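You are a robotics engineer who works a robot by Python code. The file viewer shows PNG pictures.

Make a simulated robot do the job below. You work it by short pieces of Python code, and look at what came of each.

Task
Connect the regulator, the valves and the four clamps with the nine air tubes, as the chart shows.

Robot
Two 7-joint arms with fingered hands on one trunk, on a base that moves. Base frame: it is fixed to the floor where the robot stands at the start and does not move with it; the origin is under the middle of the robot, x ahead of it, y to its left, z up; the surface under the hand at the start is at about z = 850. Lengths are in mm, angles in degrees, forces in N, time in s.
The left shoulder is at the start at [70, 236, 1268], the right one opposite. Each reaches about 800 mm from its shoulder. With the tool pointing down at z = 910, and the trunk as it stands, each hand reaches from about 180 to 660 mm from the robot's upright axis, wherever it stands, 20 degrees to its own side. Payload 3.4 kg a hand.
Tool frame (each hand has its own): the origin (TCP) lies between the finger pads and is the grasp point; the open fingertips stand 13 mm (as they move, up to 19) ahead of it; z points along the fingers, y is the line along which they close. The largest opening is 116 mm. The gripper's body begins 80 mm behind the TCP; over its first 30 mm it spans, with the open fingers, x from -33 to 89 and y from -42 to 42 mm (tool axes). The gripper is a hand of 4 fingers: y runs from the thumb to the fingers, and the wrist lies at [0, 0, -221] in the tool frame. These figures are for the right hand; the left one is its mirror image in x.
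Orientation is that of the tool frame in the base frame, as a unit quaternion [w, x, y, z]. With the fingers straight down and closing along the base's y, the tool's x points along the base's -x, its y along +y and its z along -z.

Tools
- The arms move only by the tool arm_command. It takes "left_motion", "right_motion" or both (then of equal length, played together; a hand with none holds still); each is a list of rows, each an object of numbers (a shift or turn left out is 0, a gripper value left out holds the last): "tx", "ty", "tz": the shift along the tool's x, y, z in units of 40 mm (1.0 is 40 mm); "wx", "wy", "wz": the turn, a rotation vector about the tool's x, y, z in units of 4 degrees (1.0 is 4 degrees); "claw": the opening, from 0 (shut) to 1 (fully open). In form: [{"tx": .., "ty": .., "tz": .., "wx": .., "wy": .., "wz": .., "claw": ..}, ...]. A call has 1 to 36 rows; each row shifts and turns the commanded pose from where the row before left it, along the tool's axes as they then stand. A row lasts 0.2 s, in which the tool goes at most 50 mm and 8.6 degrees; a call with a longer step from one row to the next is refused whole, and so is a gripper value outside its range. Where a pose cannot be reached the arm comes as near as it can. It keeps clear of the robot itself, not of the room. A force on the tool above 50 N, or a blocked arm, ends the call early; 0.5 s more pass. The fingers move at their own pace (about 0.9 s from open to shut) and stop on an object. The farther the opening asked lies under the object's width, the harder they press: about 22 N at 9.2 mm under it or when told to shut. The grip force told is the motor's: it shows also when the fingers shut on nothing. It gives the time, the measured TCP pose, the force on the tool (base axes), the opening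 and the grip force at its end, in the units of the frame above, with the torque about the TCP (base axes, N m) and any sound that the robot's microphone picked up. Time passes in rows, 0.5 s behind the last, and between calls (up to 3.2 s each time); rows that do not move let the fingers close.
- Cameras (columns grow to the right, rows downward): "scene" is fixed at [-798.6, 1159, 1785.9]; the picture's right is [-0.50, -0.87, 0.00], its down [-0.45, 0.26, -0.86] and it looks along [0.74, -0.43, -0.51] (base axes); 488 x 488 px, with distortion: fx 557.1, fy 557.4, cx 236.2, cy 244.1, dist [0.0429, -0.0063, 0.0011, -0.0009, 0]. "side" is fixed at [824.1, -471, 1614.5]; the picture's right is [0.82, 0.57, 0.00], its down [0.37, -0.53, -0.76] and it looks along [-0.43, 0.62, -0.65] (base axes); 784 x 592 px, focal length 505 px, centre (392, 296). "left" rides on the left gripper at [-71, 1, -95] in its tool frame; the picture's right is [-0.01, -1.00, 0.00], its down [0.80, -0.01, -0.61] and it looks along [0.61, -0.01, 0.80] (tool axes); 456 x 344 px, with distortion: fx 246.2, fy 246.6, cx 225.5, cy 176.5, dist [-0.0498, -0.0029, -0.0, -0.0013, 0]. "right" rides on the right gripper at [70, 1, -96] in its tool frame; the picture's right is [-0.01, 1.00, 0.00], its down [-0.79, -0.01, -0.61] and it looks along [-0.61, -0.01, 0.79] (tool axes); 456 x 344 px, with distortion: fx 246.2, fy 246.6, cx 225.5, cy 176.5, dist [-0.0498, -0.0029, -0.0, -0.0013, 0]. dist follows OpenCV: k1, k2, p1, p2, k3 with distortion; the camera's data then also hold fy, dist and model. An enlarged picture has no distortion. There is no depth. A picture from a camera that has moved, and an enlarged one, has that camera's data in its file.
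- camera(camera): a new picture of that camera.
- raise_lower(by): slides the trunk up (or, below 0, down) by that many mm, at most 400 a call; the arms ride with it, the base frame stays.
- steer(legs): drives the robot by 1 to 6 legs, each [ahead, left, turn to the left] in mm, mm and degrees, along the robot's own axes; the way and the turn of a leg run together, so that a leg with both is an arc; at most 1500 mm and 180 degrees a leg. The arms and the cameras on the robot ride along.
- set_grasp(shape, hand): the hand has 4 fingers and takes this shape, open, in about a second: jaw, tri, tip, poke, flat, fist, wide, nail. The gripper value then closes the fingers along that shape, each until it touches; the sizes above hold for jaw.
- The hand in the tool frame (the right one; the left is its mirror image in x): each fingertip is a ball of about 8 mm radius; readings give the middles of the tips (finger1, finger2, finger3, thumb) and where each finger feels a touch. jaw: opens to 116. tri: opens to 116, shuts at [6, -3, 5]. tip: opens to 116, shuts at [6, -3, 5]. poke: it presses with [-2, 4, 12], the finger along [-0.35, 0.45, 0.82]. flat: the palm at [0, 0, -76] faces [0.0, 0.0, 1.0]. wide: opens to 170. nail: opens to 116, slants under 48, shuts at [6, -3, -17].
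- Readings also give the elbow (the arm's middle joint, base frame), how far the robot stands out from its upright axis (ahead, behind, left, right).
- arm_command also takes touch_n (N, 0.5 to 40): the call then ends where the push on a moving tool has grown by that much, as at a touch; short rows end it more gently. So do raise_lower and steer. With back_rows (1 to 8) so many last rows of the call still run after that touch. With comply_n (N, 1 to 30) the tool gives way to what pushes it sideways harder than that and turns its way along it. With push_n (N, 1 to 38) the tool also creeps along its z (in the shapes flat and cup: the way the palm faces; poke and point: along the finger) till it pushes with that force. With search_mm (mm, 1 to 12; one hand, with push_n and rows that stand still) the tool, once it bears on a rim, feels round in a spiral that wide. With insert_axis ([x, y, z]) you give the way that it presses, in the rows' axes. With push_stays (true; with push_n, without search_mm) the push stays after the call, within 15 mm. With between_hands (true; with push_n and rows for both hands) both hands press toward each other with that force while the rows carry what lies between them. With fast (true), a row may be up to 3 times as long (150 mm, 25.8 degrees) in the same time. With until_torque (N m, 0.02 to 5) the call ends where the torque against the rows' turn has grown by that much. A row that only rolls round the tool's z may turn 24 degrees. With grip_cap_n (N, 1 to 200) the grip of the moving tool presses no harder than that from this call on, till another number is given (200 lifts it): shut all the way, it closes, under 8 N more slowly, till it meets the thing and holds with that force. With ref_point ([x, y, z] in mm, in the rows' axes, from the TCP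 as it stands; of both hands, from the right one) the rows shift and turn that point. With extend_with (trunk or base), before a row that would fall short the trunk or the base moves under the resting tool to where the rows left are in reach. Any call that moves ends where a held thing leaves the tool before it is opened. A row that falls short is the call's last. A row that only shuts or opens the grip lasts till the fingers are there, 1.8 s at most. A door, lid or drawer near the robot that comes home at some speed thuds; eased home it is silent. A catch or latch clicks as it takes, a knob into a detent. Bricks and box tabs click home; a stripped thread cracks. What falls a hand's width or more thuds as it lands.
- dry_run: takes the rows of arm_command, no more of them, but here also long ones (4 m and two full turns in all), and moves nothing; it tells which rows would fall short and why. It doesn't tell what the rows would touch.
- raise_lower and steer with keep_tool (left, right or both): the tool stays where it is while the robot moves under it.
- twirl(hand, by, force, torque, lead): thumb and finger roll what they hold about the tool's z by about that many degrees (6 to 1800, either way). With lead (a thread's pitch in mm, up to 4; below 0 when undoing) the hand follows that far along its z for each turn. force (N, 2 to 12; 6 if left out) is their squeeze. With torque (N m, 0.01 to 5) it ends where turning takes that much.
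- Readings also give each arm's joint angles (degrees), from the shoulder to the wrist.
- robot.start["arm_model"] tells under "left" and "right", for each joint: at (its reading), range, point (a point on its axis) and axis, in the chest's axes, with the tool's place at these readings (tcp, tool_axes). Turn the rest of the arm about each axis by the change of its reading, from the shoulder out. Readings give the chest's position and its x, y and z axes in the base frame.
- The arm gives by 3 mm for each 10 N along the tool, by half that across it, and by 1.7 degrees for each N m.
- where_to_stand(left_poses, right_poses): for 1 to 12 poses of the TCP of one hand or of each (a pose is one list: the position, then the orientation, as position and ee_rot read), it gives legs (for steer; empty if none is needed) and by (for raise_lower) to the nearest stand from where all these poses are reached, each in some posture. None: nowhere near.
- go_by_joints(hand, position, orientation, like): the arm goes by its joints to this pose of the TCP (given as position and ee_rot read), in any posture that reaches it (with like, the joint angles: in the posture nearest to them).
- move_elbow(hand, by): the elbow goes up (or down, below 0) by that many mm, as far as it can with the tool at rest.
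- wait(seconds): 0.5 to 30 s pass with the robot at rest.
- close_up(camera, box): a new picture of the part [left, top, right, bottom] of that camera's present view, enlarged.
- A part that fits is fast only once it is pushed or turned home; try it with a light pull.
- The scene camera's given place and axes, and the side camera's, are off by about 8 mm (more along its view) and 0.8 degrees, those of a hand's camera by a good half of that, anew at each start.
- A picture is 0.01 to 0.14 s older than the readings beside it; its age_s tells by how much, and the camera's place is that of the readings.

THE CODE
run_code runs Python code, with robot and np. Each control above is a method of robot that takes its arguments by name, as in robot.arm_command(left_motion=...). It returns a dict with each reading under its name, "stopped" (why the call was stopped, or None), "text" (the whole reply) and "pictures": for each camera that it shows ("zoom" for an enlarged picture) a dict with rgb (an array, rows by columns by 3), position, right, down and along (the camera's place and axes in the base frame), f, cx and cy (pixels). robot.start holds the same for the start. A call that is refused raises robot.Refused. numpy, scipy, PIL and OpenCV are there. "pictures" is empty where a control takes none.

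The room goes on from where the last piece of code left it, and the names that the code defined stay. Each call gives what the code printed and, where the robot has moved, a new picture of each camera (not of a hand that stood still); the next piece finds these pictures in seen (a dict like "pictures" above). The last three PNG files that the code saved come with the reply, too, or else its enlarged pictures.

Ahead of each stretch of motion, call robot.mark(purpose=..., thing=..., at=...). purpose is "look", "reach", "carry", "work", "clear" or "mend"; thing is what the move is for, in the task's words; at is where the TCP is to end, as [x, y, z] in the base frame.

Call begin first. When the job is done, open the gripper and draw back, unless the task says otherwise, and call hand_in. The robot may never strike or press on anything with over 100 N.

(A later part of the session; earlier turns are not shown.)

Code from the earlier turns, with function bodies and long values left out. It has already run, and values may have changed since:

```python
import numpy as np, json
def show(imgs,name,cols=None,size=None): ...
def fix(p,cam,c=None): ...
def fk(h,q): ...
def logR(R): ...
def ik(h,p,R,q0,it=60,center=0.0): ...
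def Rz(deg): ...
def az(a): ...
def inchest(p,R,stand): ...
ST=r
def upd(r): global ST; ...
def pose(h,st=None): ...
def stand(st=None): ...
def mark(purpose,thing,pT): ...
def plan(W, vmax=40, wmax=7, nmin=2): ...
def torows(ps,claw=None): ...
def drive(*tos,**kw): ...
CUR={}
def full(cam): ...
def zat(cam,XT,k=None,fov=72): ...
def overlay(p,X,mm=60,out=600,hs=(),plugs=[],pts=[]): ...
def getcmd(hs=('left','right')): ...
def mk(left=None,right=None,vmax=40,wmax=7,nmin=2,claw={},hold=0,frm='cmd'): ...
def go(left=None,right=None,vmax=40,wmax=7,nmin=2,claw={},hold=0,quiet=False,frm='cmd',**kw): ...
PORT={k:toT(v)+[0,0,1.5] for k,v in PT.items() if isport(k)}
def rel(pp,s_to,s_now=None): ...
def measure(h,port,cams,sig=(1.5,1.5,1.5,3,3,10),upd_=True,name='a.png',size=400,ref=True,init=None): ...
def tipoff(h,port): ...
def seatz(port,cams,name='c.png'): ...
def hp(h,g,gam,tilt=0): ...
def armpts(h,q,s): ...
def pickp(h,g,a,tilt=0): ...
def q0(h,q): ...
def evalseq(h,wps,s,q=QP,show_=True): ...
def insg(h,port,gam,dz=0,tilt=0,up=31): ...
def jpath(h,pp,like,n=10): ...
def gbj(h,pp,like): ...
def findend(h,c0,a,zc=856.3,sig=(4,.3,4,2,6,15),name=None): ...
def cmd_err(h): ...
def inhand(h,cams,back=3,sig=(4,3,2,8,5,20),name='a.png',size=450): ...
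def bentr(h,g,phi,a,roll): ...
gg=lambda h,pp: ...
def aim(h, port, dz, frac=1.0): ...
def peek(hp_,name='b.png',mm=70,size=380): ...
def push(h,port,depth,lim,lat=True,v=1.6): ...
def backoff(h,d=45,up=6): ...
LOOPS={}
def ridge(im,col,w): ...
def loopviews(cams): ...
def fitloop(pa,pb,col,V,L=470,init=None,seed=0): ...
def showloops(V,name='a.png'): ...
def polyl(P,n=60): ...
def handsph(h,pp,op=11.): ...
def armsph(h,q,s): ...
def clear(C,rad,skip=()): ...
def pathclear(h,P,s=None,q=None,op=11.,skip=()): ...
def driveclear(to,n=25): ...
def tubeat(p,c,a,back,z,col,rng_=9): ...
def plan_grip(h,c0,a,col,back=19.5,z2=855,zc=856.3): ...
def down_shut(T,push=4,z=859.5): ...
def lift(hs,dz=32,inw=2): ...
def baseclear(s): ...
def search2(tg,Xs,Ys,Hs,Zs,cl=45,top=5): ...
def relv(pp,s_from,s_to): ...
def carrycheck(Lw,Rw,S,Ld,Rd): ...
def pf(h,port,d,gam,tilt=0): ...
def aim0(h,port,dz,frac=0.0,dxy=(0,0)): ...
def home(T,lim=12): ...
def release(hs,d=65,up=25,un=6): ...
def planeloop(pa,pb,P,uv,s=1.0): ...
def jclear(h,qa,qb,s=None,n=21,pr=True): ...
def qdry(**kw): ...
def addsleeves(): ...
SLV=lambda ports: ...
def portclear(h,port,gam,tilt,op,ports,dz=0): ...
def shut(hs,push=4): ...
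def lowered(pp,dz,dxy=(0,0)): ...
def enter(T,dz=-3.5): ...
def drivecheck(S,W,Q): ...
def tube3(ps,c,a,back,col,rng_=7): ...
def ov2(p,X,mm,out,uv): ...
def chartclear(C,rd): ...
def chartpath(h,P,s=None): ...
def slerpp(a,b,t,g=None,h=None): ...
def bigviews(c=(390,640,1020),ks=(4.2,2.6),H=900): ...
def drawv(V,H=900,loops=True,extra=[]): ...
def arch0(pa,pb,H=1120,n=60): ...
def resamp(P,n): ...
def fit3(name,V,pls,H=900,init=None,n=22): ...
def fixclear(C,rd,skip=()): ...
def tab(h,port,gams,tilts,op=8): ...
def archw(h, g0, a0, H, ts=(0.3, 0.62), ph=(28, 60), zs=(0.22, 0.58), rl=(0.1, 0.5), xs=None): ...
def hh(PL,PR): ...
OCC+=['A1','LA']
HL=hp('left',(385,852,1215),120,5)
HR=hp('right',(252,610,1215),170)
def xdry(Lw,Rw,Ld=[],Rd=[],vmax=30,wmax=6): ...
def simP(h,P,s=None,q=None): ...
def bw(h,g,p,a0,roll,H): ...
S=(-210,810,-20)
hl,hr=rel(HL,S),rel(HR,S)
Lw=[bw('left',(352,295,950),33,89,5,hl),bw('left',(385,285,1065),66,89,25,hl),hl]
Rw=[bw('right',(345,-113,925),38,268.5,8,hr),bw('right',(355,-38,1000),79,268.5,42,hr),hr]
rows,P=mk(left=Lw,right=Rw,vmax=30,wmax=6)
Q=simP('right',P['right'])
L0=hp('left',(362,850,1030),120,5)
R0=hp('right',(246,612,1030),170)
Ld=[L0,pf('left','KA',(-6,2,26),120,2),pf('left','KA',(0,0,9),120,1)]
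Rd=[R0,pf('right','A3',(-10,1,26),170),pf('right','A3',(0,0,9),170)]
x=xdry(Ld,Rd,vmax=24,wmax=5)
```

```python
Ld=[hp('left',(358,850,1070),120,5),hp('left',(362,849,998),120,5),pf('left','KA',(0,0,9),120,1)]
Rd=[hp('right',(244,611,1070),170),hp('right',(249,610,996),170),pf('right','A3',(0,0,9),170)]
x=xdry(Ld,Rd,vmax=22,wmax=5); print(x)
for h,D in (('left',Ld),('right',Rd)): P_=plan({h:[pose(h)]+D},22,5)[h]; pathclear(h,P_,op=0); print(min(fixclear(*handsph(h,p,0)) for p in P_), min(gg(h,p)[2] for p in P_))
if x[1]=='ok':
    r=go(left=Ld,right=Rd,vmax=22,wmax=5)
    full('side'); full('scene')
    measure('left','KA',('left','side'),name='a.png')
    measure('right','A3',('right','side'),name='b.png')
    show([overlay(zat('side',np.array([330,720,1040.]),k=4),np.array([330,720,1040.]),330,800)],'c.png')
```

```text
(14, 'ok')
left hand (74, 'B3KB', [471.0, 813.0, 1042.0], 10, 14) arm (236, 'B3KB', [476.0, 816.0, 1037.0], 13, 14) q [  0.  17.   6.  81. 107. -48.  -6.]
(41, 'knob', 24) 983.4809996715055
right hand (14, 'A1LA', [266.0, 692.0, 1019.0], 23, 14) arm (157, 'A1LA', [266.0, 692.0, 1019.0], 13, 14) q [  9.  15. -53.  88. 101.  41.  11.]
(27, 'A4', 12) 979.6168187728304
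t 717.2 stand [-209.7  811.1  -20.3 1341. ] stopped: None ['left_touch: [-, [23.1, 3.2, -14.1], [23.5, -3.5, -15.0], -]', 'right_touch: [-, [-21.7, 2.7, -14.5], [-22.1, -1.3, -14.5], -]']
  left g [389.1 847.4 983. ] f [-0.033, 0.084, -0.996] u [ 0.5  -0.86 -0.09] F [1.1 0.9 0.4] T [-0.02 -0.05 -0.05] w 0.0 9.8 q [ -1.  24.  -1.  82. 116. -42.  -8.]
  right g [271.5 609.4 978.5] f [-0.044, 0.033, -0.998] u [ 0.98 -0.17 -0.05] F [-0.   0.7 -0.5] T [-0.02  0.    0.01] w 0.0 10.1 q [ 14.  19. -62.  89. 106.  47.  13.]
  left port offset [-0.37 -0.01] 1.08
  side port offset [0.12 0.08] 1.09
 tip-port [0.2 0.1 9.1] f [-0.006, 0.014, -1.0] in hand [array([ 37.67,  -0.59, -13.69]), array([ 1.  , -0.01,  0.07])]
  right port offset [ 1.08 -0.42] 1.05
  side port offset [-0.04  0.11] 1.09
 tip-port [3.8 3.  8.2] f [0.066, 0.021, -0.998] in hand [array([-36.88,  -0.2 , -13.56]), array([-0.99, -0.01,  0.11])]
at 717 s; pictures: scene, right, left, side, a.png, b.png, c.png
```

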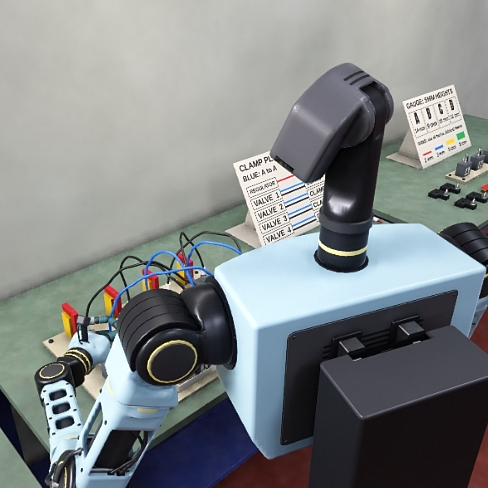

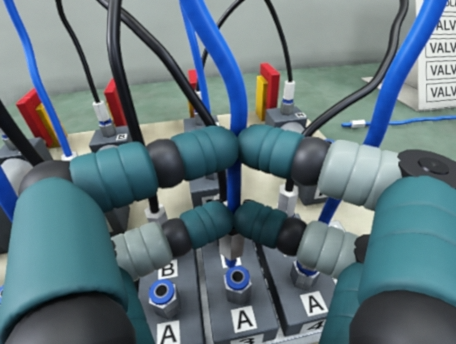

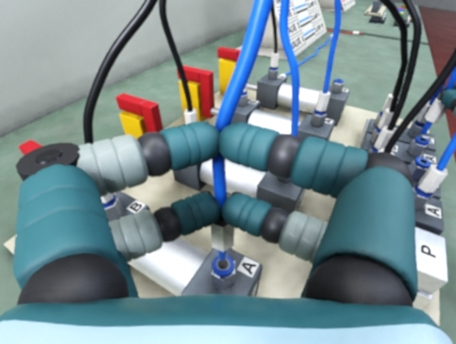

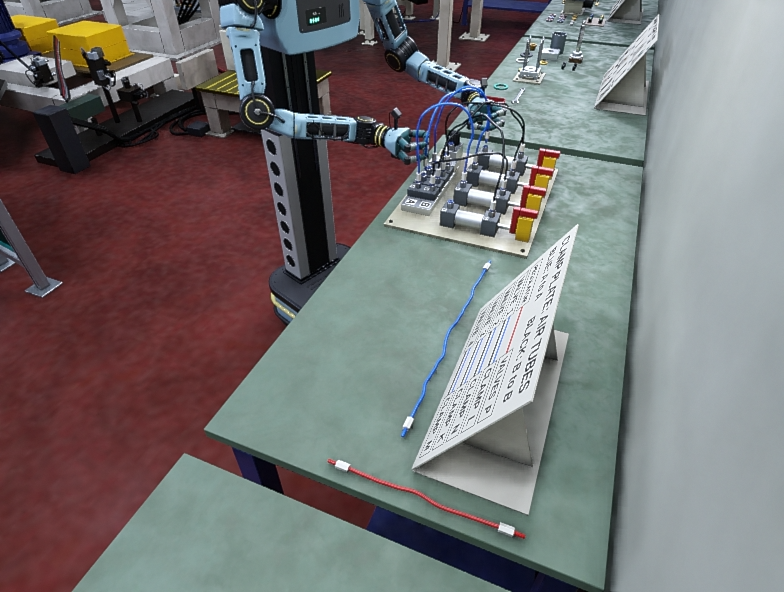

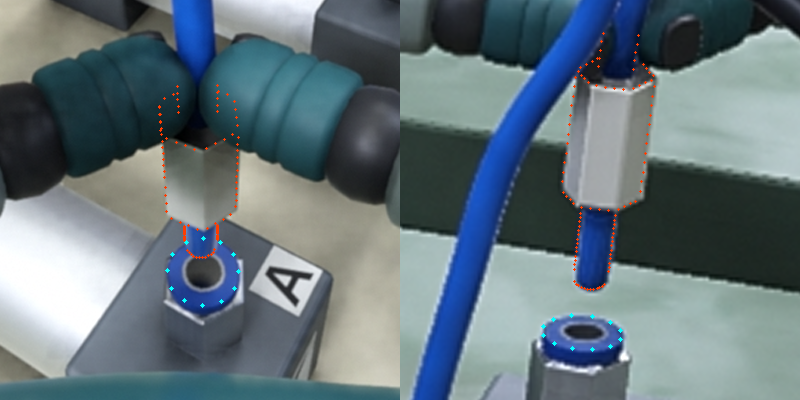

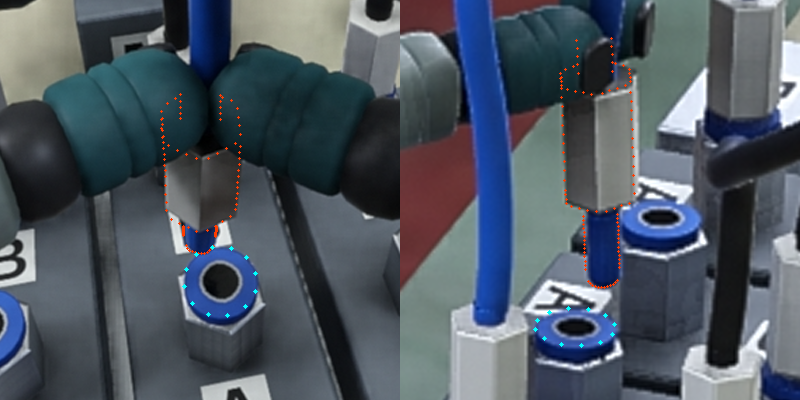

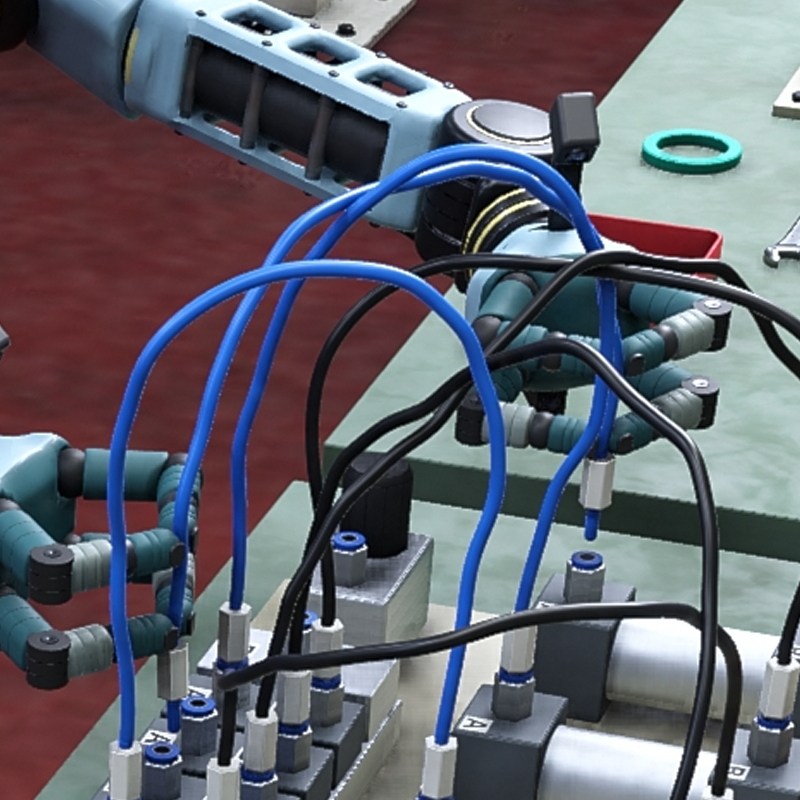

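```python
mark('work','push the blue tube into valve 3 A and clamp K A',pose('left')[0]+[0,0,-26])
def near(T,dz=2.8,frac=0.8):
    W={}
    for h,port in T.items():
        a=aim(h,port,dz,frac); e=cmd_err(h); W[h]=[(a[0]-e*0.5,a[1])]
    r=go(**W,vmax=2.5,wmax=1.5,nmin=4); full('side'); return r
near({'left':'KA','right':'A3'})
measure('left','KA',('left','side'),name='a.png',sig=(1,1,1,1.5,1.5,10))
measure('right','A3',('right','side'),name='b.png',sig=(1,1,1,1.5,1.5,10))
print(cmd_err('left'),cmd_err('right'))
```

```text
t 718.6 stand [-209.7  811.1  -20.3 1340.3] stopped: None ['left_touch: [-, [22.9, 2.8, -13.8], [22.7, -3.7, -15.1], -]', 'right_touch: [-, [-21.8, 3.0, -15.5], [-22.3, -1.6, -14.8], -]']
  left g [390.4 847.4 976.2] f [-0.022, 0.072, -0.997] u [ 0.5  -0.86 -0.07] F [-0.   0.3  0.6] T [0.02 0.01 0.01] w 0.0 10.3 q [ -1.  23.   0.  80. 117. -43. -11.]
  right g [270.  607.  972.7] f [-0.091, 0.018, -0.996] u [ 0.98 -0.17 -0.09] F [ 0.   0.2 -0.5] T [0. 0. 0.] w 0.0 9.8 q [ 15.  20. -62.  90. 111.  47.   8.]
  left port offset [ 0.03 -0.88] 1.04
  side port offset [ 0.19 -0.05] 1.09
 tip-port [1.2 0.5 3.2] f [0.007, 0.015, -1.0] in hand [array([ 36.9 ,  -1.05, -14.64]), array([ 1.  , -0.  ,  0.06])]
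  right port offset [1.89 0.64] 0.99
  side port offset [0.02 0.02] 1.11
 tip-port [0.7 0.4 2.8] f [-0.001, 0.026, -1.0] in hand [array([-36.36,  -0.28, -12.54]), array([-1.  , -0.02,  0.09])]
[-1.38  0.46  0.98] [-0.49  0.12  0.91]
at 719 s; pictures: scene, right, left, side, a.png, b.png
```

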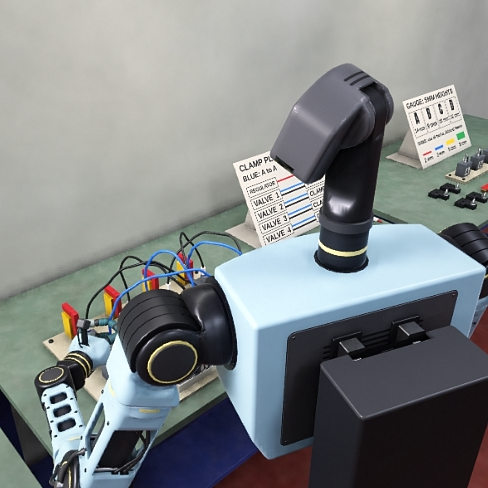

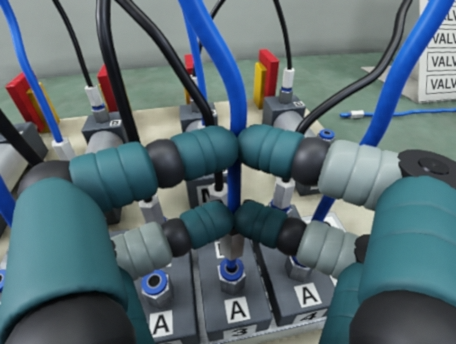

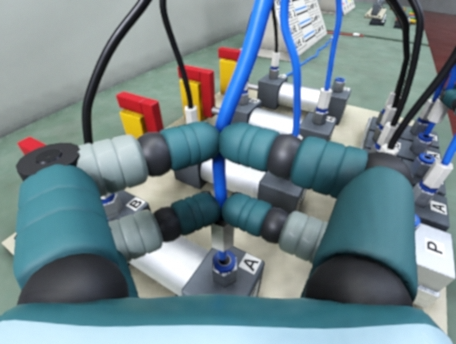

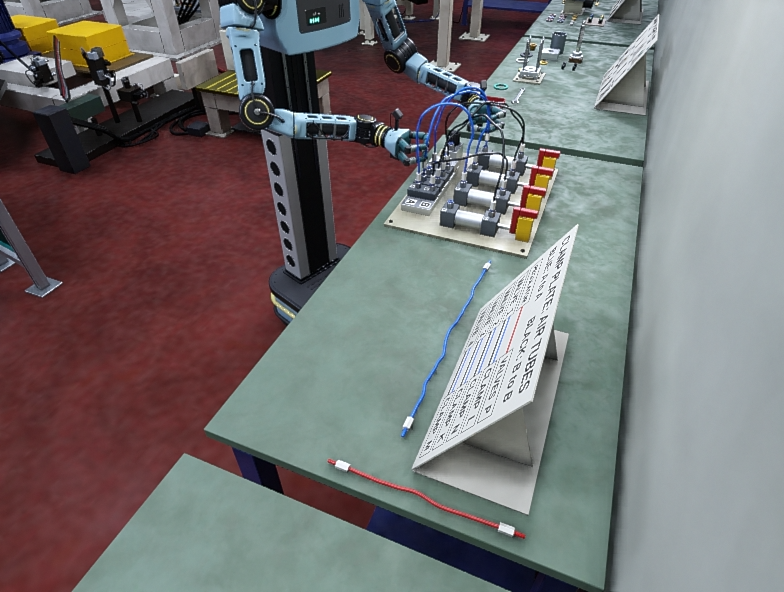

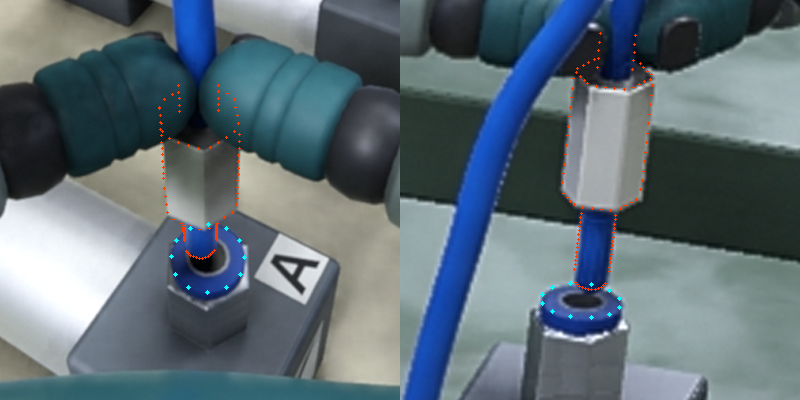

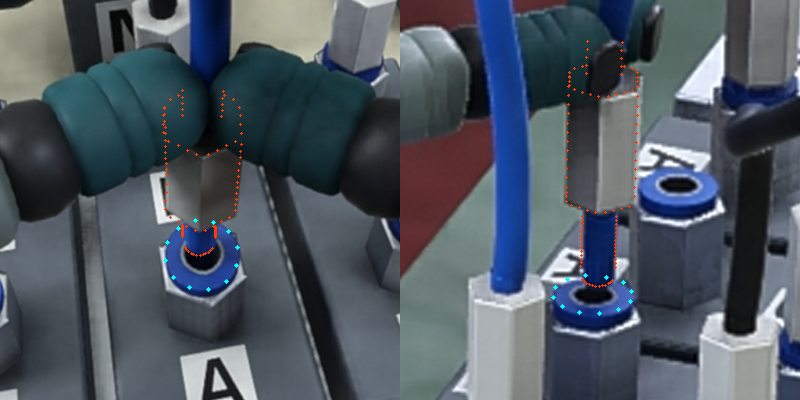

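```python
def enter2(T,dz=-3.5):
    C=getcmd(list(T)); W={}
    for h,p in T.items():
        t=tipoff(h,p); d=np.array([-t[0],-t[1],0]); W[h]=[(C[h][0]+d+[0,0,-0.8],C[h][1]),(C[h][0]+d+[0,0,dz-t[2]],C[h][1])]
    r=go(**W,vmax=1.5,touch_n=3.5); print({h:tipoff(h,p) for h,p in T.items()}); return r
enter2({'left':'KA','right':'A3'})
full('side')
peek([('left','KA',('left','side')),('right','A3',('right','side'))],size=400)
```

```text
t 720.3 stand [-209.7  811.1  -20.3 1340.4] stopped: None ['left_touch: [-, [23.4, 2.5, -14.4], [23.1, -3.8, -15.1], -]', 'right_touch: [-, [-21.3, 3.0, -14.1], [-22.4, -3.2, -13.9], -]']
  left g [388.5 847.6 971.8] f [-0.021, 0.074, -0.997] u [ 0.5  -0.86 -0.07] F [ 0.2 -0.9  0.9] T [ 0.02 -0.02 -0.01] w 0.0 10.1 q [ -1.  22.   0.  79. 118. -44. -12.]
  right g [268.5 606.  967.9] f [-0.091, 0.02, -0.996] u [ 0.98 -0.17 -0.09] F [0.3 0.5 1.3] T [-0.04  0.03  0.  ] w 0.0 9.9 q [ 15.  19. -62.  89. 110.  47.   9.]
{'left': array([-0.5,  0.7, -1.2]), 'right': array([-0.8, -0.6, -2. ])}
at 720 s; pictures: scene, right, left, side, b.png
```

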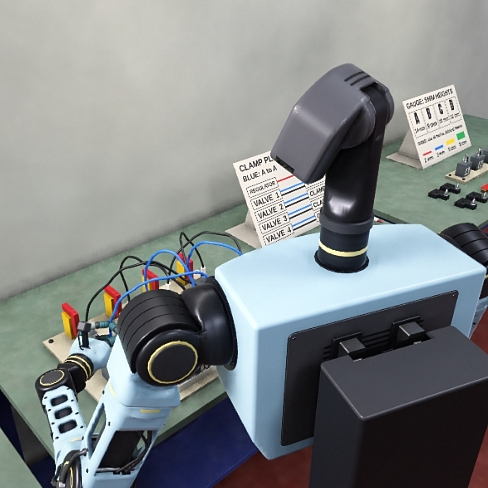

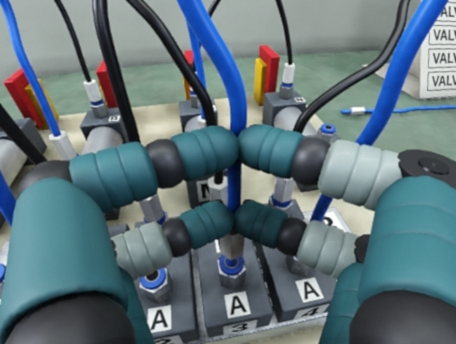

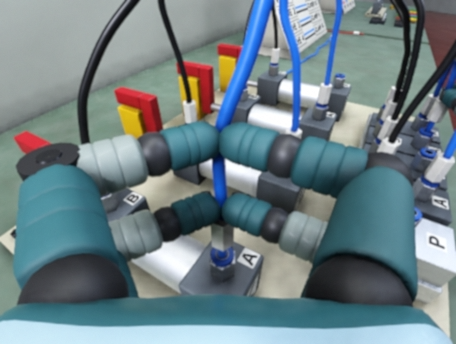

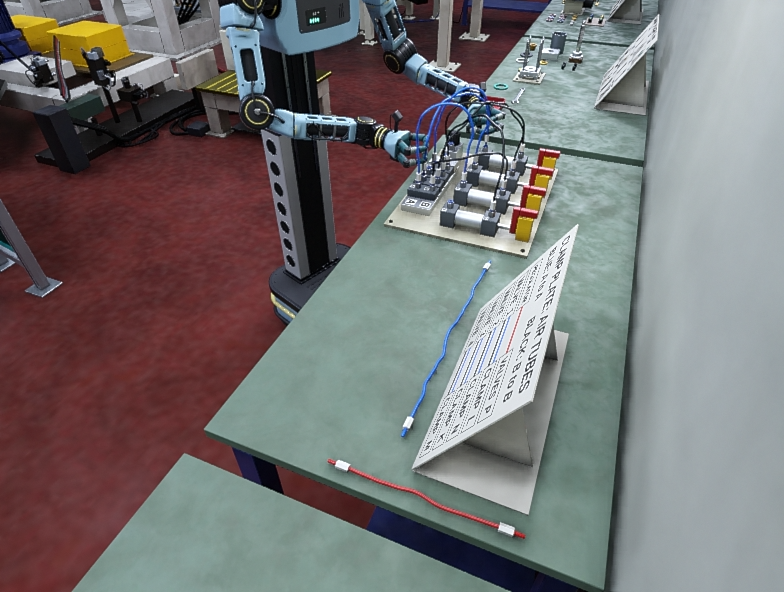

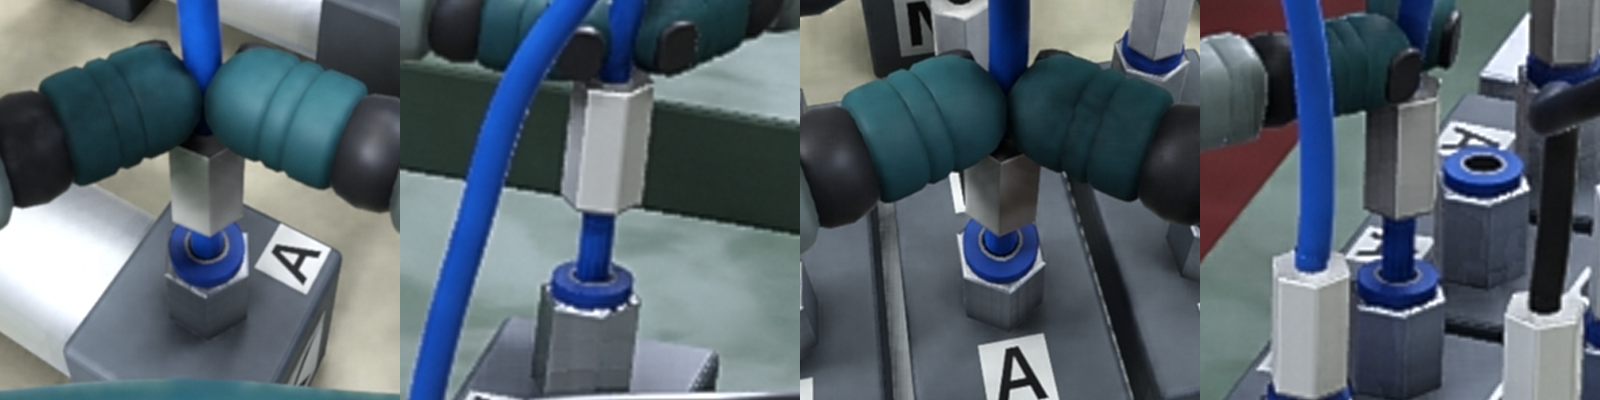

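```python
r=home({'left':16.5,'right':16.0},15)
full('side')
peek([('left','KA',('left','side')),('right','A3',('right','side'))],size=400)
```

```text
t 723.4 stand [-209.7  811.1  -20.3 1340.2] stopped: None ['left_touch: [-, [23.1, 5.2, -15.3], [22.2, -3.0, -14.7], -]', 'right_touch: [-, [-22.5, 3.5, -13.5], [-22.6, -3.8, -14.1], -]', 'heard: snap, snap']
  left g [387.2 847.1 957.3] f [-0.02, 0.073, -0.997] u [ 0.5  -0.86 -0.07] F [ 1.8  0.1 11.6] T [0.14 0.04 0.  ] w 0.0 21.8 q [  1.  21.   1.  75. 118. -46. -15.]
  right g [266.3 606.2 955.2] f [-0.094, 0.02, -0.995] u [ 0.98 -0.17 -0.1 ] F [0.2 0.6 8.4] T [0.02 0.1  0.01] w 0.0 5.1 q [ 15.  18. -63.  86. 108.  46.  13.]
at 723 s; pictures: scene, right, left, side, b.png
```

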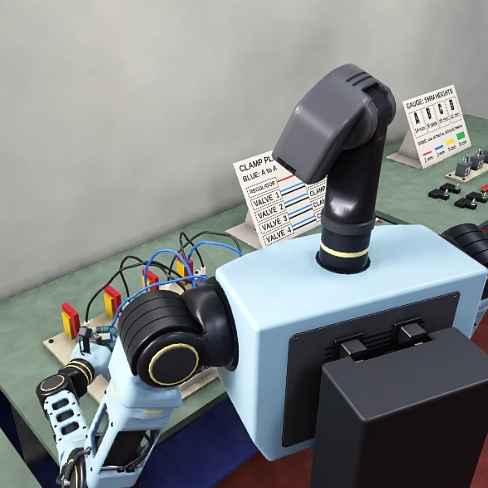

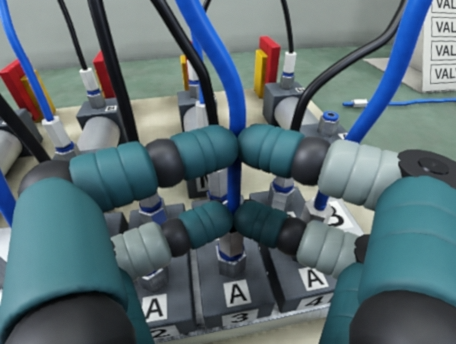

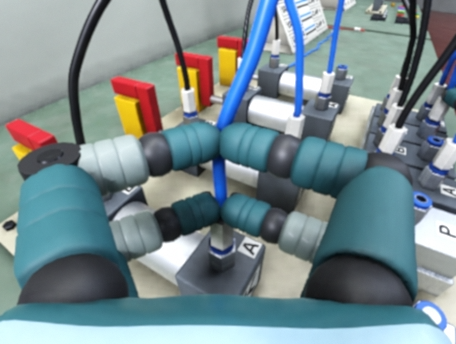

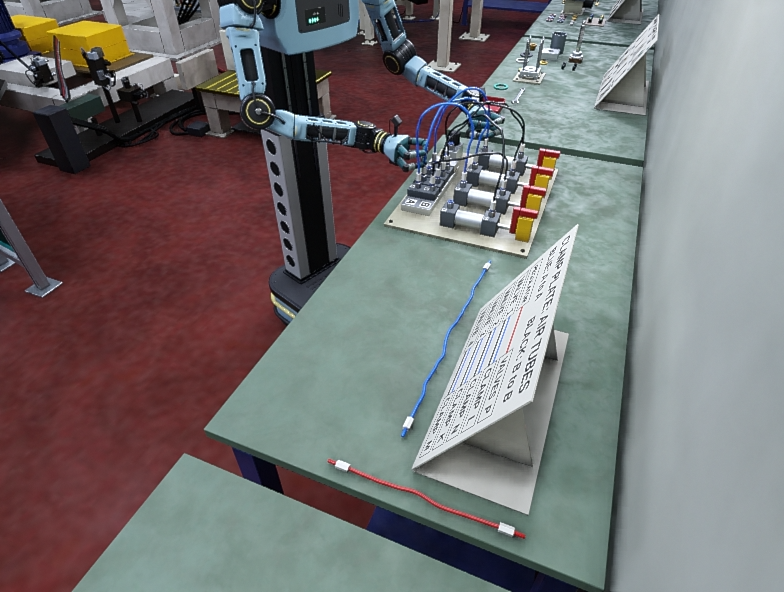

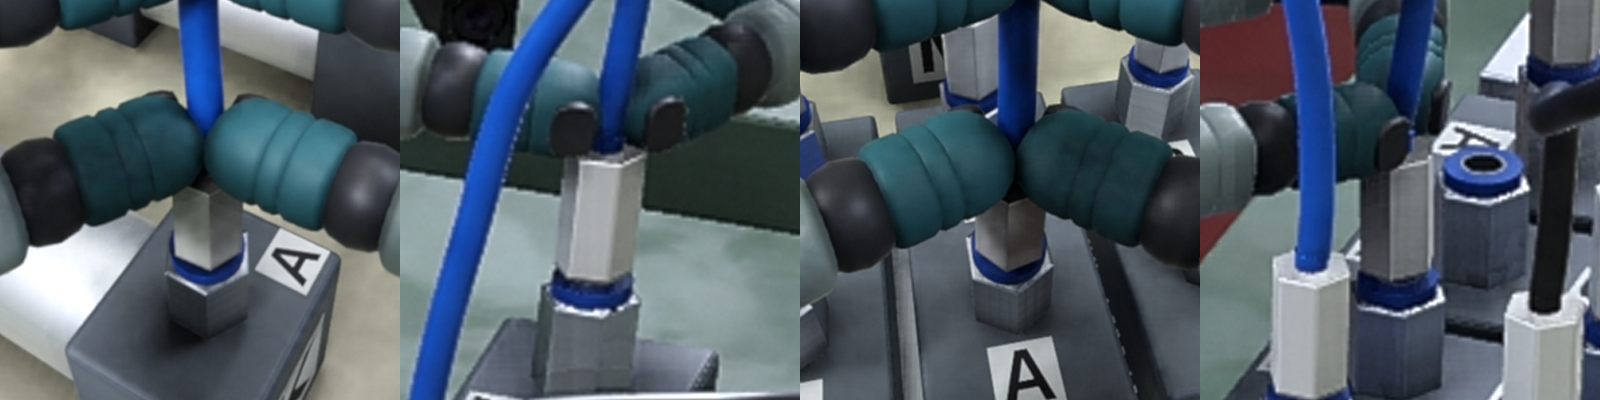

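```python
home({'left':2.3,'right':4.2})
OCC+=['A3','KA']
LOOPS['A3KA']=polyl([PORT['A3']+[0,0,23],[268,610,1010],[272,635,1075],[295,690,1125],[335,750,1120],[370,810,1075],[386,842,1010],PORT['KA']+[0,0,23]])
tab('left','A2',(172,176,180,184,188),(-5,0,5))
tab('right','NA',(235,250,265,280,295),(-5,0,8))
tg=[('left',pickp('left',(531,322,857),88)),('left',pickp('left',(210,420,950),118)),('right',pickp('right',(430,45,857),-62))]
out=search2(tg,(-70,-30,10),(150,220,290),(0,12,24),(1340,),top=6)
```

```text
t 724.7 stand [-209.7  811.1  -20.3 1341.1] stopped: None ['left_touch: [-, [22.9, 5.0, -15.0], [21.7, -2.3, -15.3], -]', 'right_touch: [-, [-23.5, 5.2, -11.8], [-23.2, -4.4, -13.6], -]']
  left g [386.8 847.8 956.3] f [-0.017, 0.074, -0.997] u [ 0.5  -0.86 -0.07] F [ 1.1  0.  13.5] T [ 0.19  0.06 -0.03] w 0.0 22.2 q [  1.  20.   1.  74. 118. -46. -16.]
  right g [266.6 606.5 954. ] f [-0.09, 0.02, -0.996] u [ 0.98 -0.17 -0.09] F [ 0.2 -0.2 16.7] T [-0.    0.22  0.02] w 0.0 4.6 q [ 15.  18. -63.  85. 107.  46.  13.]
A2 172 (-5, (-3, 'A1', 30), (-2, 'A1LA')) (0, (-2, 'A1', 30), (-5, 'A1LA')) (5, (0, 'A1', 30), (-8, 'A1LA'))
A2 176 (-5, (-1, 'A1', 30), (0, 'A1LA')) (0, (0, 'A1', 30), (-3, 'A1LA')) (5, (1, 'A1', 30), (-6, 'A1LA'))
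A2 180 (-5, (2, 'A3', 21), (3, 'A1LA')) (0, (2, 'A1', 29), (0, 'A1LA')) (5, (3, 'A1', 29), (-3, 'A1LA'))
A2 184 (-5, (-1, 'A3', 21), (1, 'A3KA')) (0, (0, 'A3', 21), (0, 'A3KA')) (5, (1, 'A3', 21), (-3, 'A3KA'))
A2 188 (-5, (-3, 'A3', 21), (-2, 'A3KA')) (0, (-2, 'A3', 21), (-3, 'A3KA')) (5, (0, 'A3', 21), (-6, 'A3KA'))
NA 235 (-5, (46, 'B4', 5), (-7, 'B4MB')) (0, (47, 'B4', 5), (-10, 'B4MB')) (8, (47, 'B4', 5), (-8, 'B4MB'))
NA 250 (-5, (62, 'NB', 14), (-1, 'B4MB')) (0, (62, 'NB', 14), (-4, 'B4MB')) (8, (63, 'NB', 14), (-7, 'B4MB'))
NA 265 (-5, (46, 'NB', 14), (4, 'B4MB')) (0, (46, 'NB', 14), (2, 'B4MB')) (8, (47, 'NB', 14), (-3, 'B4MB'))
NA 280 (-5, (34, 'NB', 14), (9, 'B4MB')) (0, (34, 'NB', 14), (6, 'B4MB')) (8, (35, 'NB', 14), (3, 'B4MB'))
NA 295 (-5, (29, 'NB', 14), (12, 'B4MB')) (0, (29, 'NB', 14), (10, 'B4MB')) (8, (30, 'NB', 14), (6, 'B4MB'))
6 (10, 290, 0, 1340) base 135 [([56, -9, -82, 26, 62, -66, 36], [301, 452, 1197]), ([22, 46, -76, 138, 32, -96, 110], [164, 703, 1150]), ([40, 47, -75, 92, 55, -70, 20], [216, -128, 1185])]
6 (-30, 150, 0, 1340) base 160 [([57, 8, -77, 31, 66, -66, 23], [271, 392, 1196]), ([9, 77, -53, 138, 47, -73, 90], [67, 646, 1262]), ([49, 21, -83, 74, 55, -72, 28], [241, -160, 1170])]
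1 (10, 220, 0, 1340) base 135 [([55, 8, -81, 47, 61, -69, 39], [304, 466, 1185]), ([12, 64, -65, 143, 35, -86, 102], [120, 688, 1202]), ([43, 37, -80, 90, 52, -72, 28], [243, -160, 1172])]
0 (10, 150, 0, 1340) base 135 [([53, 20, -79, 55, 62, -69, 35], [293, 451, 1185]), ([-3, 82, -49, 144, 41, -70, 95], [93, 652, 1279]), ([46, 26, -84, 84, 52, -74, 34], [267, -181, 1164])]
-1 (10, 150, 12, 1340) base 111 [([58, -14, -77, 11, 63, -64, 14], [265, 350, 1209]), ([22, 66, -66, 137, 44, -82, 84], [38, 640, 1220]), ([40, 42, -79, 97, 50, -72, 42], [302, -197, 1172])]
-5 (-30, 220, 0, 1340) base 175 [([58, -7, -77, 17, 64, -64, 23], [269, 395, 1205]), ([22, 62, -67, 138, 42, -85, 99], [105, 682, 1203]), ([47, 32, -79, 80, 56, -71, 22], [221, -139, 1175])]
at 725 s; pictures: scene, side
```

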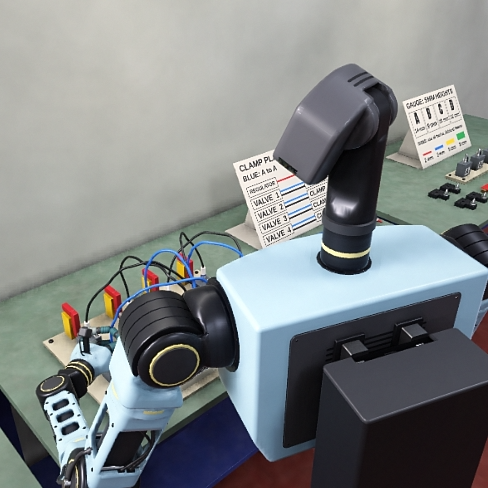

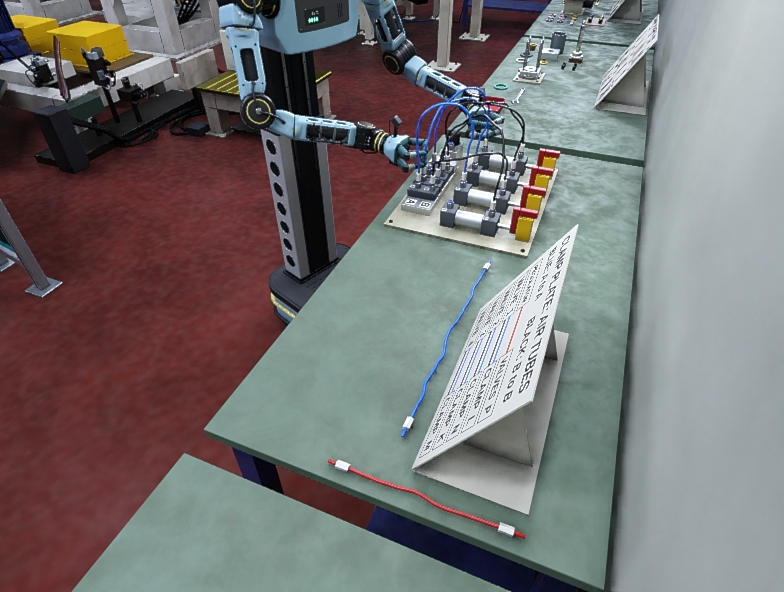

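```python
def tract(path,R,L):
    R=np.array(R,float)
    for p in resamp(np.array(path,float),200):
        d=R-p; n=np.linalg.norm(d)
        if n>L: R=p+d/n*L
    return R.round(), round(np.degrees(np.arctan2(d[1],d[0])))
for e in ((270,400),(250,380),(250,350),(230,360),(280,420)):
    print(e,tract([(531,322),e],(519,-152),470),tract([(531,322),(400,322),e],(519,-152),470))
tg=[('left',pickp('left',(531,322,857),88)),('left',pickp('left',(255,385,935),116)),('right',pickp('right',(470,-15,857),-64))]
out=search2(tg,(-50,-20,10),(120,170,220),(-10,0,10),(1340,1310),top=6)
```

```text
(270, 400) (array([483., -19.]), -63) (array([475., -23.]), -64)
(250, 380) (array([481., -29.]), -61) (array([475., -32.]), -61)
(250, 350) (array([487., -56.]), -60) (array([484., -57.]), -60)
(230, 360) (array([479., -38.]), -58) (array([476., -41.]), -59)
(280, 420) (array([482.,  -4.]), -65) (array([472.,  -9.]), -66)
16 (-20, 220, 0, 1340) base 165 [([58, -4, -79, 23, 65, -65, 26], [280, 409, 1200]), ([31, 51, -74, 128, 43, -86, 99], [155, 650, 1180]), ([47, 35, -76, 73, 60, -69, 13], [228, -153, 1183])]
15 (10, 120, 10, 1340) base 114 [([57, 2, -79, 32, 64, -67, 20], [267, 384, 1194]), ([28, 61, -69, 129, 47, -81, 82], [78, 600, 1209]), ([43, 41, -77, 88, 55, -71, 34], [301, -230, 1179])]
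15 (-50, 170, 0, 1310) base 187 [([61, 0, -74, 19, 66, -68, 18], [261, 375, 1187]), ([34, 61, -67, 129, 53, -85, 91], [114, 630, 1187]), ([54, 27, -78, 67, 62, -73, 15], [229, -166, 1164])]
14 (-50, 120, 0, 1310) base 143 [([60, 10, -75, 30, 67, -69, 18], [259, 376, 1181]), ([27, 70, -60, 130, 56, -79, 83], [84, 603, 1214]), ([56, 19, -81, 63, 62, -73, 19], [240, -182, 1163])]
14 (10, 170, 10, 1340) base 114 [([57, -9, -78, 21, 62, -66, 21], [270, 384, 1200]), ([32, 52, -74, 128, 44, -86, 89], [108, 626, 1184]), ([39, 48, -74, 91, 56, -69, 29], [283, -211, 1188])]
14 (-20, 170, 0, 1340) base 165 [([56, 8, -78, 36, 64, -67, 28], [279, 416, 1193]), ([26, 61, -68, 130, 46, -81, 92], [125, 632, 1207]), ([49, 29, -79, 71, 59, -70, 18], [243, -175, 1179])]
at 725 s; pictures: none, as the robot has not moved
```

```python
PK=(-20,180,0)
CL=getcmd(['left'])['left']; CR=getcmd(['right'])['right']
CL=(CL[0]+[0,0,6.5],CL[1]); CR=(CR[0]+[0,0,7],CR[1])
L1=(CL[0]+az(120)*32+[0,0,14],CL[1]); R1=(CR[0]+az(170)*35+[0,0,6],CR[1])
Lw=[L1,hp('left',(360,885,1100),115,10),hp('left',(355,860,1215),105,18)]
Rw=[R1,hp('right',(180,605,980),178,5),hp('right',(150,575,990),190,8)]
PP=plan({'left':[CL]+Lw,'right':[CR]+Rw},32,7); Q={}
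for h in PP:
    a=[clear(*handsph(h,p,9))[0] for p in PP[h]]; b=[fixclear(*handsph(h,p,9))[0] for p in PP[h]]; print(a,b); Q[h]=pathclear(h,PP[h])
print(xdry(Lw,Rw,vmax=32,wmax=7))
drivecheck(PK,{'left':Lw[-1],'right':Rw[-1]},Q)
preL=pickp('left',(531,322,888),88)
inv=lambda pp:rel(pp,stand(),(*PK,1340))
hL=inv(Lw[-1]); print(gg('left',hL))
Ln=[bentr('left',(520,345,1080),42,100,0),preL]
P_=plan({'left':[hL]+Ln},32,7)['left']; pathclear('left',P_,(*PK,1340),Q['left']); print(min(chartclear(*handsph('left',p)) for p in P_))
print(qdry(left=Lw+[rel(p,PK) for p in Ln]))
```

```text
[5, 9, 26, 34, 42, 51, 64, 80, 95, 110, 120, 126] [3, 9, 19, 48, 80, 112, 142, 173, 202, 229, 247, 256]
left hand (7, 'A3KA', [387.0, 844.0, 1001.0], 0, 0) arm (160, 'A3KA', [389.0, 848.0, 976.0], 13, 0) q [ 10.  49.   5. 111. 100. -60.  48.]
[5, 8, 25, 43, 55, 65, 74, 84, 93, 97, 99, 100] [2, 8, 28, 48, 61, 72, 81, 92, 101, 106, 110, 111]
right hand (7, 'A3KA', [269.0, 607.0, 990.0], 18, 0) arm (158, 'A3KA', [268.0, 608.0, 999.0], 13, 0) q [  1.  51. -57. 116. 104.  29.  20.]
(11, 'ok')
 drive left (57, 'A1LA', [344.0, 713.0, 1150.0], 19, 0.3) [[360.0, 840.0], [373.0, 764.0], [391.0, 690.0], [413.0, 616.0], [439.0, 544.0], [470.0, 474.0], [504.0, 405.0]]
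 drive right (89, 'A4MA', [268.0, 553.0, 1035.0], 18, 0.13) [[168.0, 578.0], [197.0, 492.0], [231.0, 407.0], [270.0, 324.0], [313.0, 244.0], [362.0, 167.0], [415.0, 93.0]]
 base 161
[ 492.57  421.91 1215.  ]
left hand (79, 'B4MB', [460.0, 480.0, 1074.0], 48, 7) arm (18, 'A4MA', [298.0, 563.0, 1133.0], 7, 8) q [ 54.  11. -69.  46.  56. -75.  31.]
83
ok
at 725 s; pictures: scene, side
```

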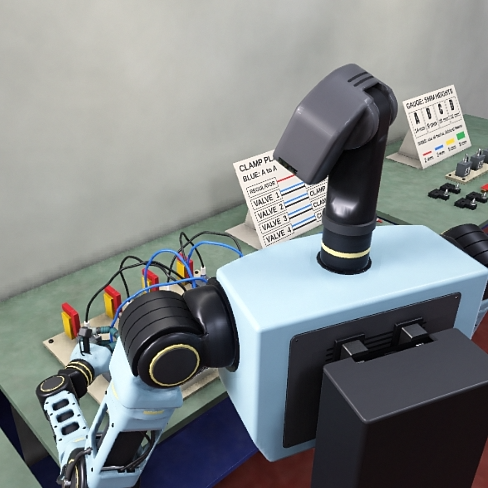

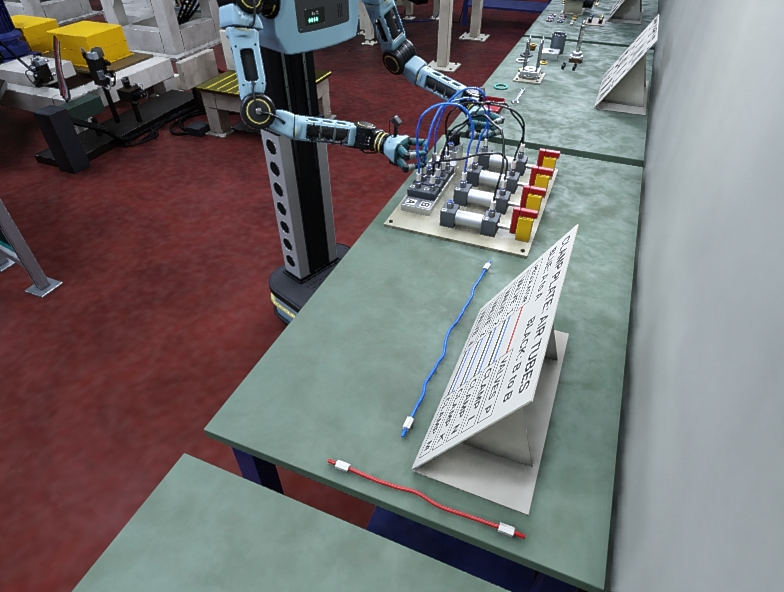

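```python
PK=(-15,155,0)
mark('clear','blue tube in valve 3 A and clamp K A',Lw[-1][0])
go(left=[CL],right=[CR],vmax=4,quiet=True)
upd(robot.arm_command(left_motion=[{'tx':0.0,'claw':0.2}],right_motion=[{'tx':0.0,'claw':0.15}]))
r=go(left=Lw,right=Rw,vmax=32,wmax=7)
full('side')
t=[]
for port in ('A3','KA','A1','LA'):
    p=zat('side',PORT[port]+[0,0,8],fov=60); t.append(overlay(p,PORT[port]+[0,0,8],45,400))
show(t,'a.png'); seatz('A3',('side',)); seatz('KA',('side',))
driveclear(PK)
```

```text
t 729.9 stand [-209.7  811.1  -20.3 1341.9] stopped: None []
  left g [ 355.6  860.7 1214.9] f [-0.082, 0.296, -0.952] u [ 0.25 -0.92 -0.31] F [-0.3  0.5  0. ] T [ 0.01 -0.01 -0.02] w 22.7 0.1 q [  8.  64.  -2. 112. 114. -47.  44.]
  right g [150.3 574.7 990.4] f [-0.136, -0.025, -0.99] u [ 0.97  0.17 -0.14] F [-0.1 -0.4 -0.8] T [0.05 0.02 0.01] w 17.6 0.1 q [  7.  53. -64. 117. 104.  33.  22.]
A3 seated centre [ 0.1 -0.1 12.3] [-0.01  0.03 -1.  ]
KA seated centre [ 0.2  0.1 12.7] [ 0.01 -0.   -1.  ]
drive left (56, 'A1LA', [344.0, 713.0, 1150.0], 19, np.float64(0.29))
drive right (90, 'A4MA', [268.0, 553.0, 1035.0], 18, np.float64(0.12))
at 730 s; pictures: scene, right, left, side, a.png
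```

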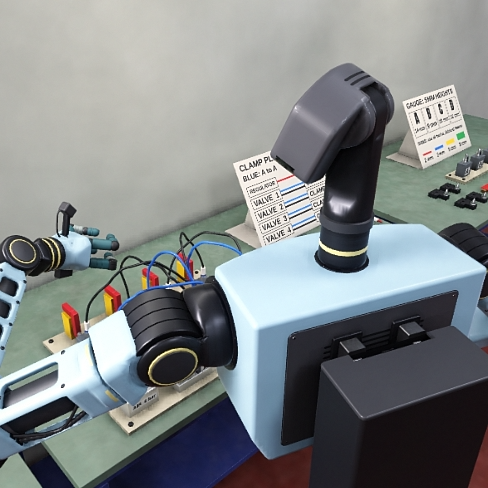

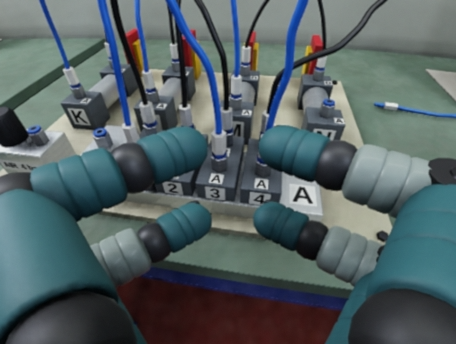

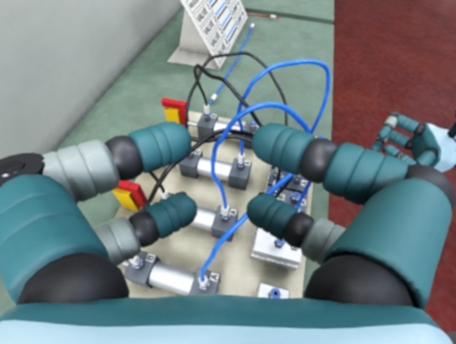

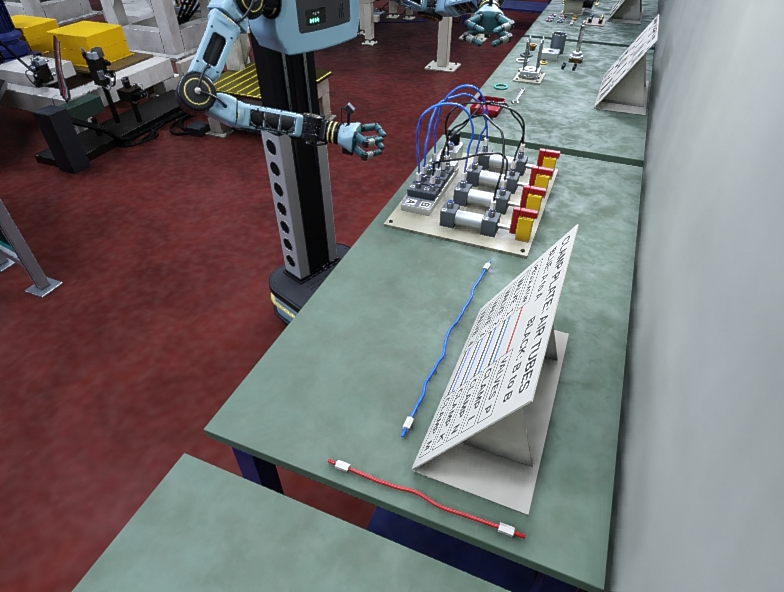

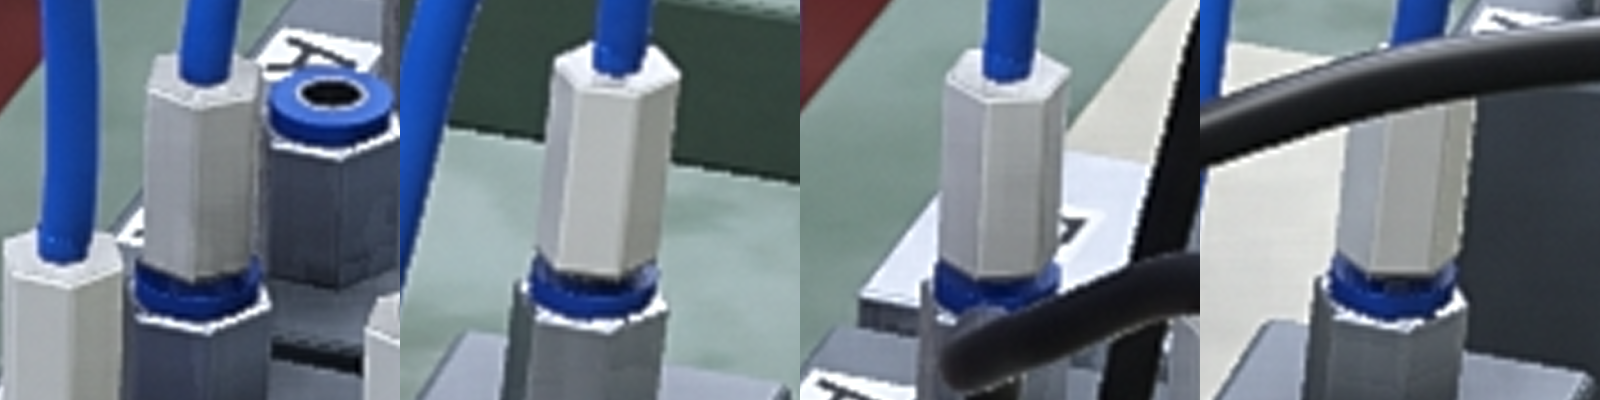

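```python
full('left'); VL=fix(CUR['left'],'left'); full('right'); VR=fix(CUR['right'],'right')
mark('reach','blue tube for valve 2 A and clamp N A',preL[0])
drive(PK)
waitR=pickp('right',(400,-70,975),-66)
like=np.array([45,45,-72,95,60,-80,35.])
q1,e,_=ik('right',*inchest(*waitR,stand()),like,it=60,center=1); print(q1.round(),e)
qa=np.array(ST['right_joint angles']); jclear('right',qa,q1)
s=stand(); print('chart',min(chartclear(*handsph('right',(Rz(s[2])@fk('right',qa+(q1-qa)*t)[0]+[s[0],s[1],s[3]],Rz(s[2])@fk('right',qa+(q1-qa)*t)[1]))) for t in np.linspace(0,1,20)))
for Ln in ([bentr('left',(520,335,1090),40,100,0),preL],[bentr('left',(515,330,1120),32,100,0),bentr('left',(528,320,980),8,92,0),preL]):
    P_=plan({'left':[pose('left')]+Ln},32,7)['left']; pathclear('left',P_); print(min(chartclear(*handsph('left',p)) for p in P_), xdry(Ln,None,vmax=32,wmax=7))
```

```text
t 733.8 stand [ -13.9  155.9   -0.2 1341.4] stopped: None []
  left g [ 498.5  395.7 1215.4] f [-0.177, 0.248, -0.952] u [ 0.55 -0.78 -0.3 ] F [-0.7 -0.3  0.2] T [ 0.02 -0.04  0.02] w 22.7 0.1 q [  8.  64.  -2. 112. 114. -47.  43.]
  right g [402.8  58.  991.8] f [-0.122, -0.071, -0.99] u [ 0.86  0.49 -0.14] F [ 0.3  0.1 -0.4] T [-0.01  0.01  0.  ] w 17.6 0.1 q [  7.  53. -64. 117. 104.  33.  22.]
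[ 52.  53. -76. 110.  64. -82.  32.] 0.020227945562792563
   0.0 [ 416.   67. 1009.] [ 0.86  0.5  -0.14]
   0.2 [ 398.  128. 1015.] [ 0.6   0.78 -0.19]
   0.4 [371. 145. 994.] [ 0.32  0.86 -0.4 ]
   0.6 [358. 115. 962.] [ 0.1   0.74 -0.67]
   0.8 [367.  44. 943.] [ 0.01  0.42 -0.91]
   1.0 [392. -53. 959.] [ 0.  0. -1.]
joint path (306, 'B4MB', [406.0, 454.0, 1063.0], 18, np.float64(0.3)) lowest over table 939
chart 152
left hand (92, 'B4MB', [460.0, 480.0, 1074.0], 47, 8) arm (31, 'A4MA', [294.0, 561.0, 1130.0], 5, 10) q [ 54.  17. -72.  52.  59. -74.  32.]
83 (15, 'ok')
left hand (116, 'B4MB', [454.0, 476.0, 1074.0], 48, 10) arm (43, 'A4MA', [298.0, 563.0, 1133.0], 5, 11) q [ 56.  18. -76.  52.  62. -73.  33.]
83 (17, 'ok')
at 734 s; pictures: scene, right, left, side
```

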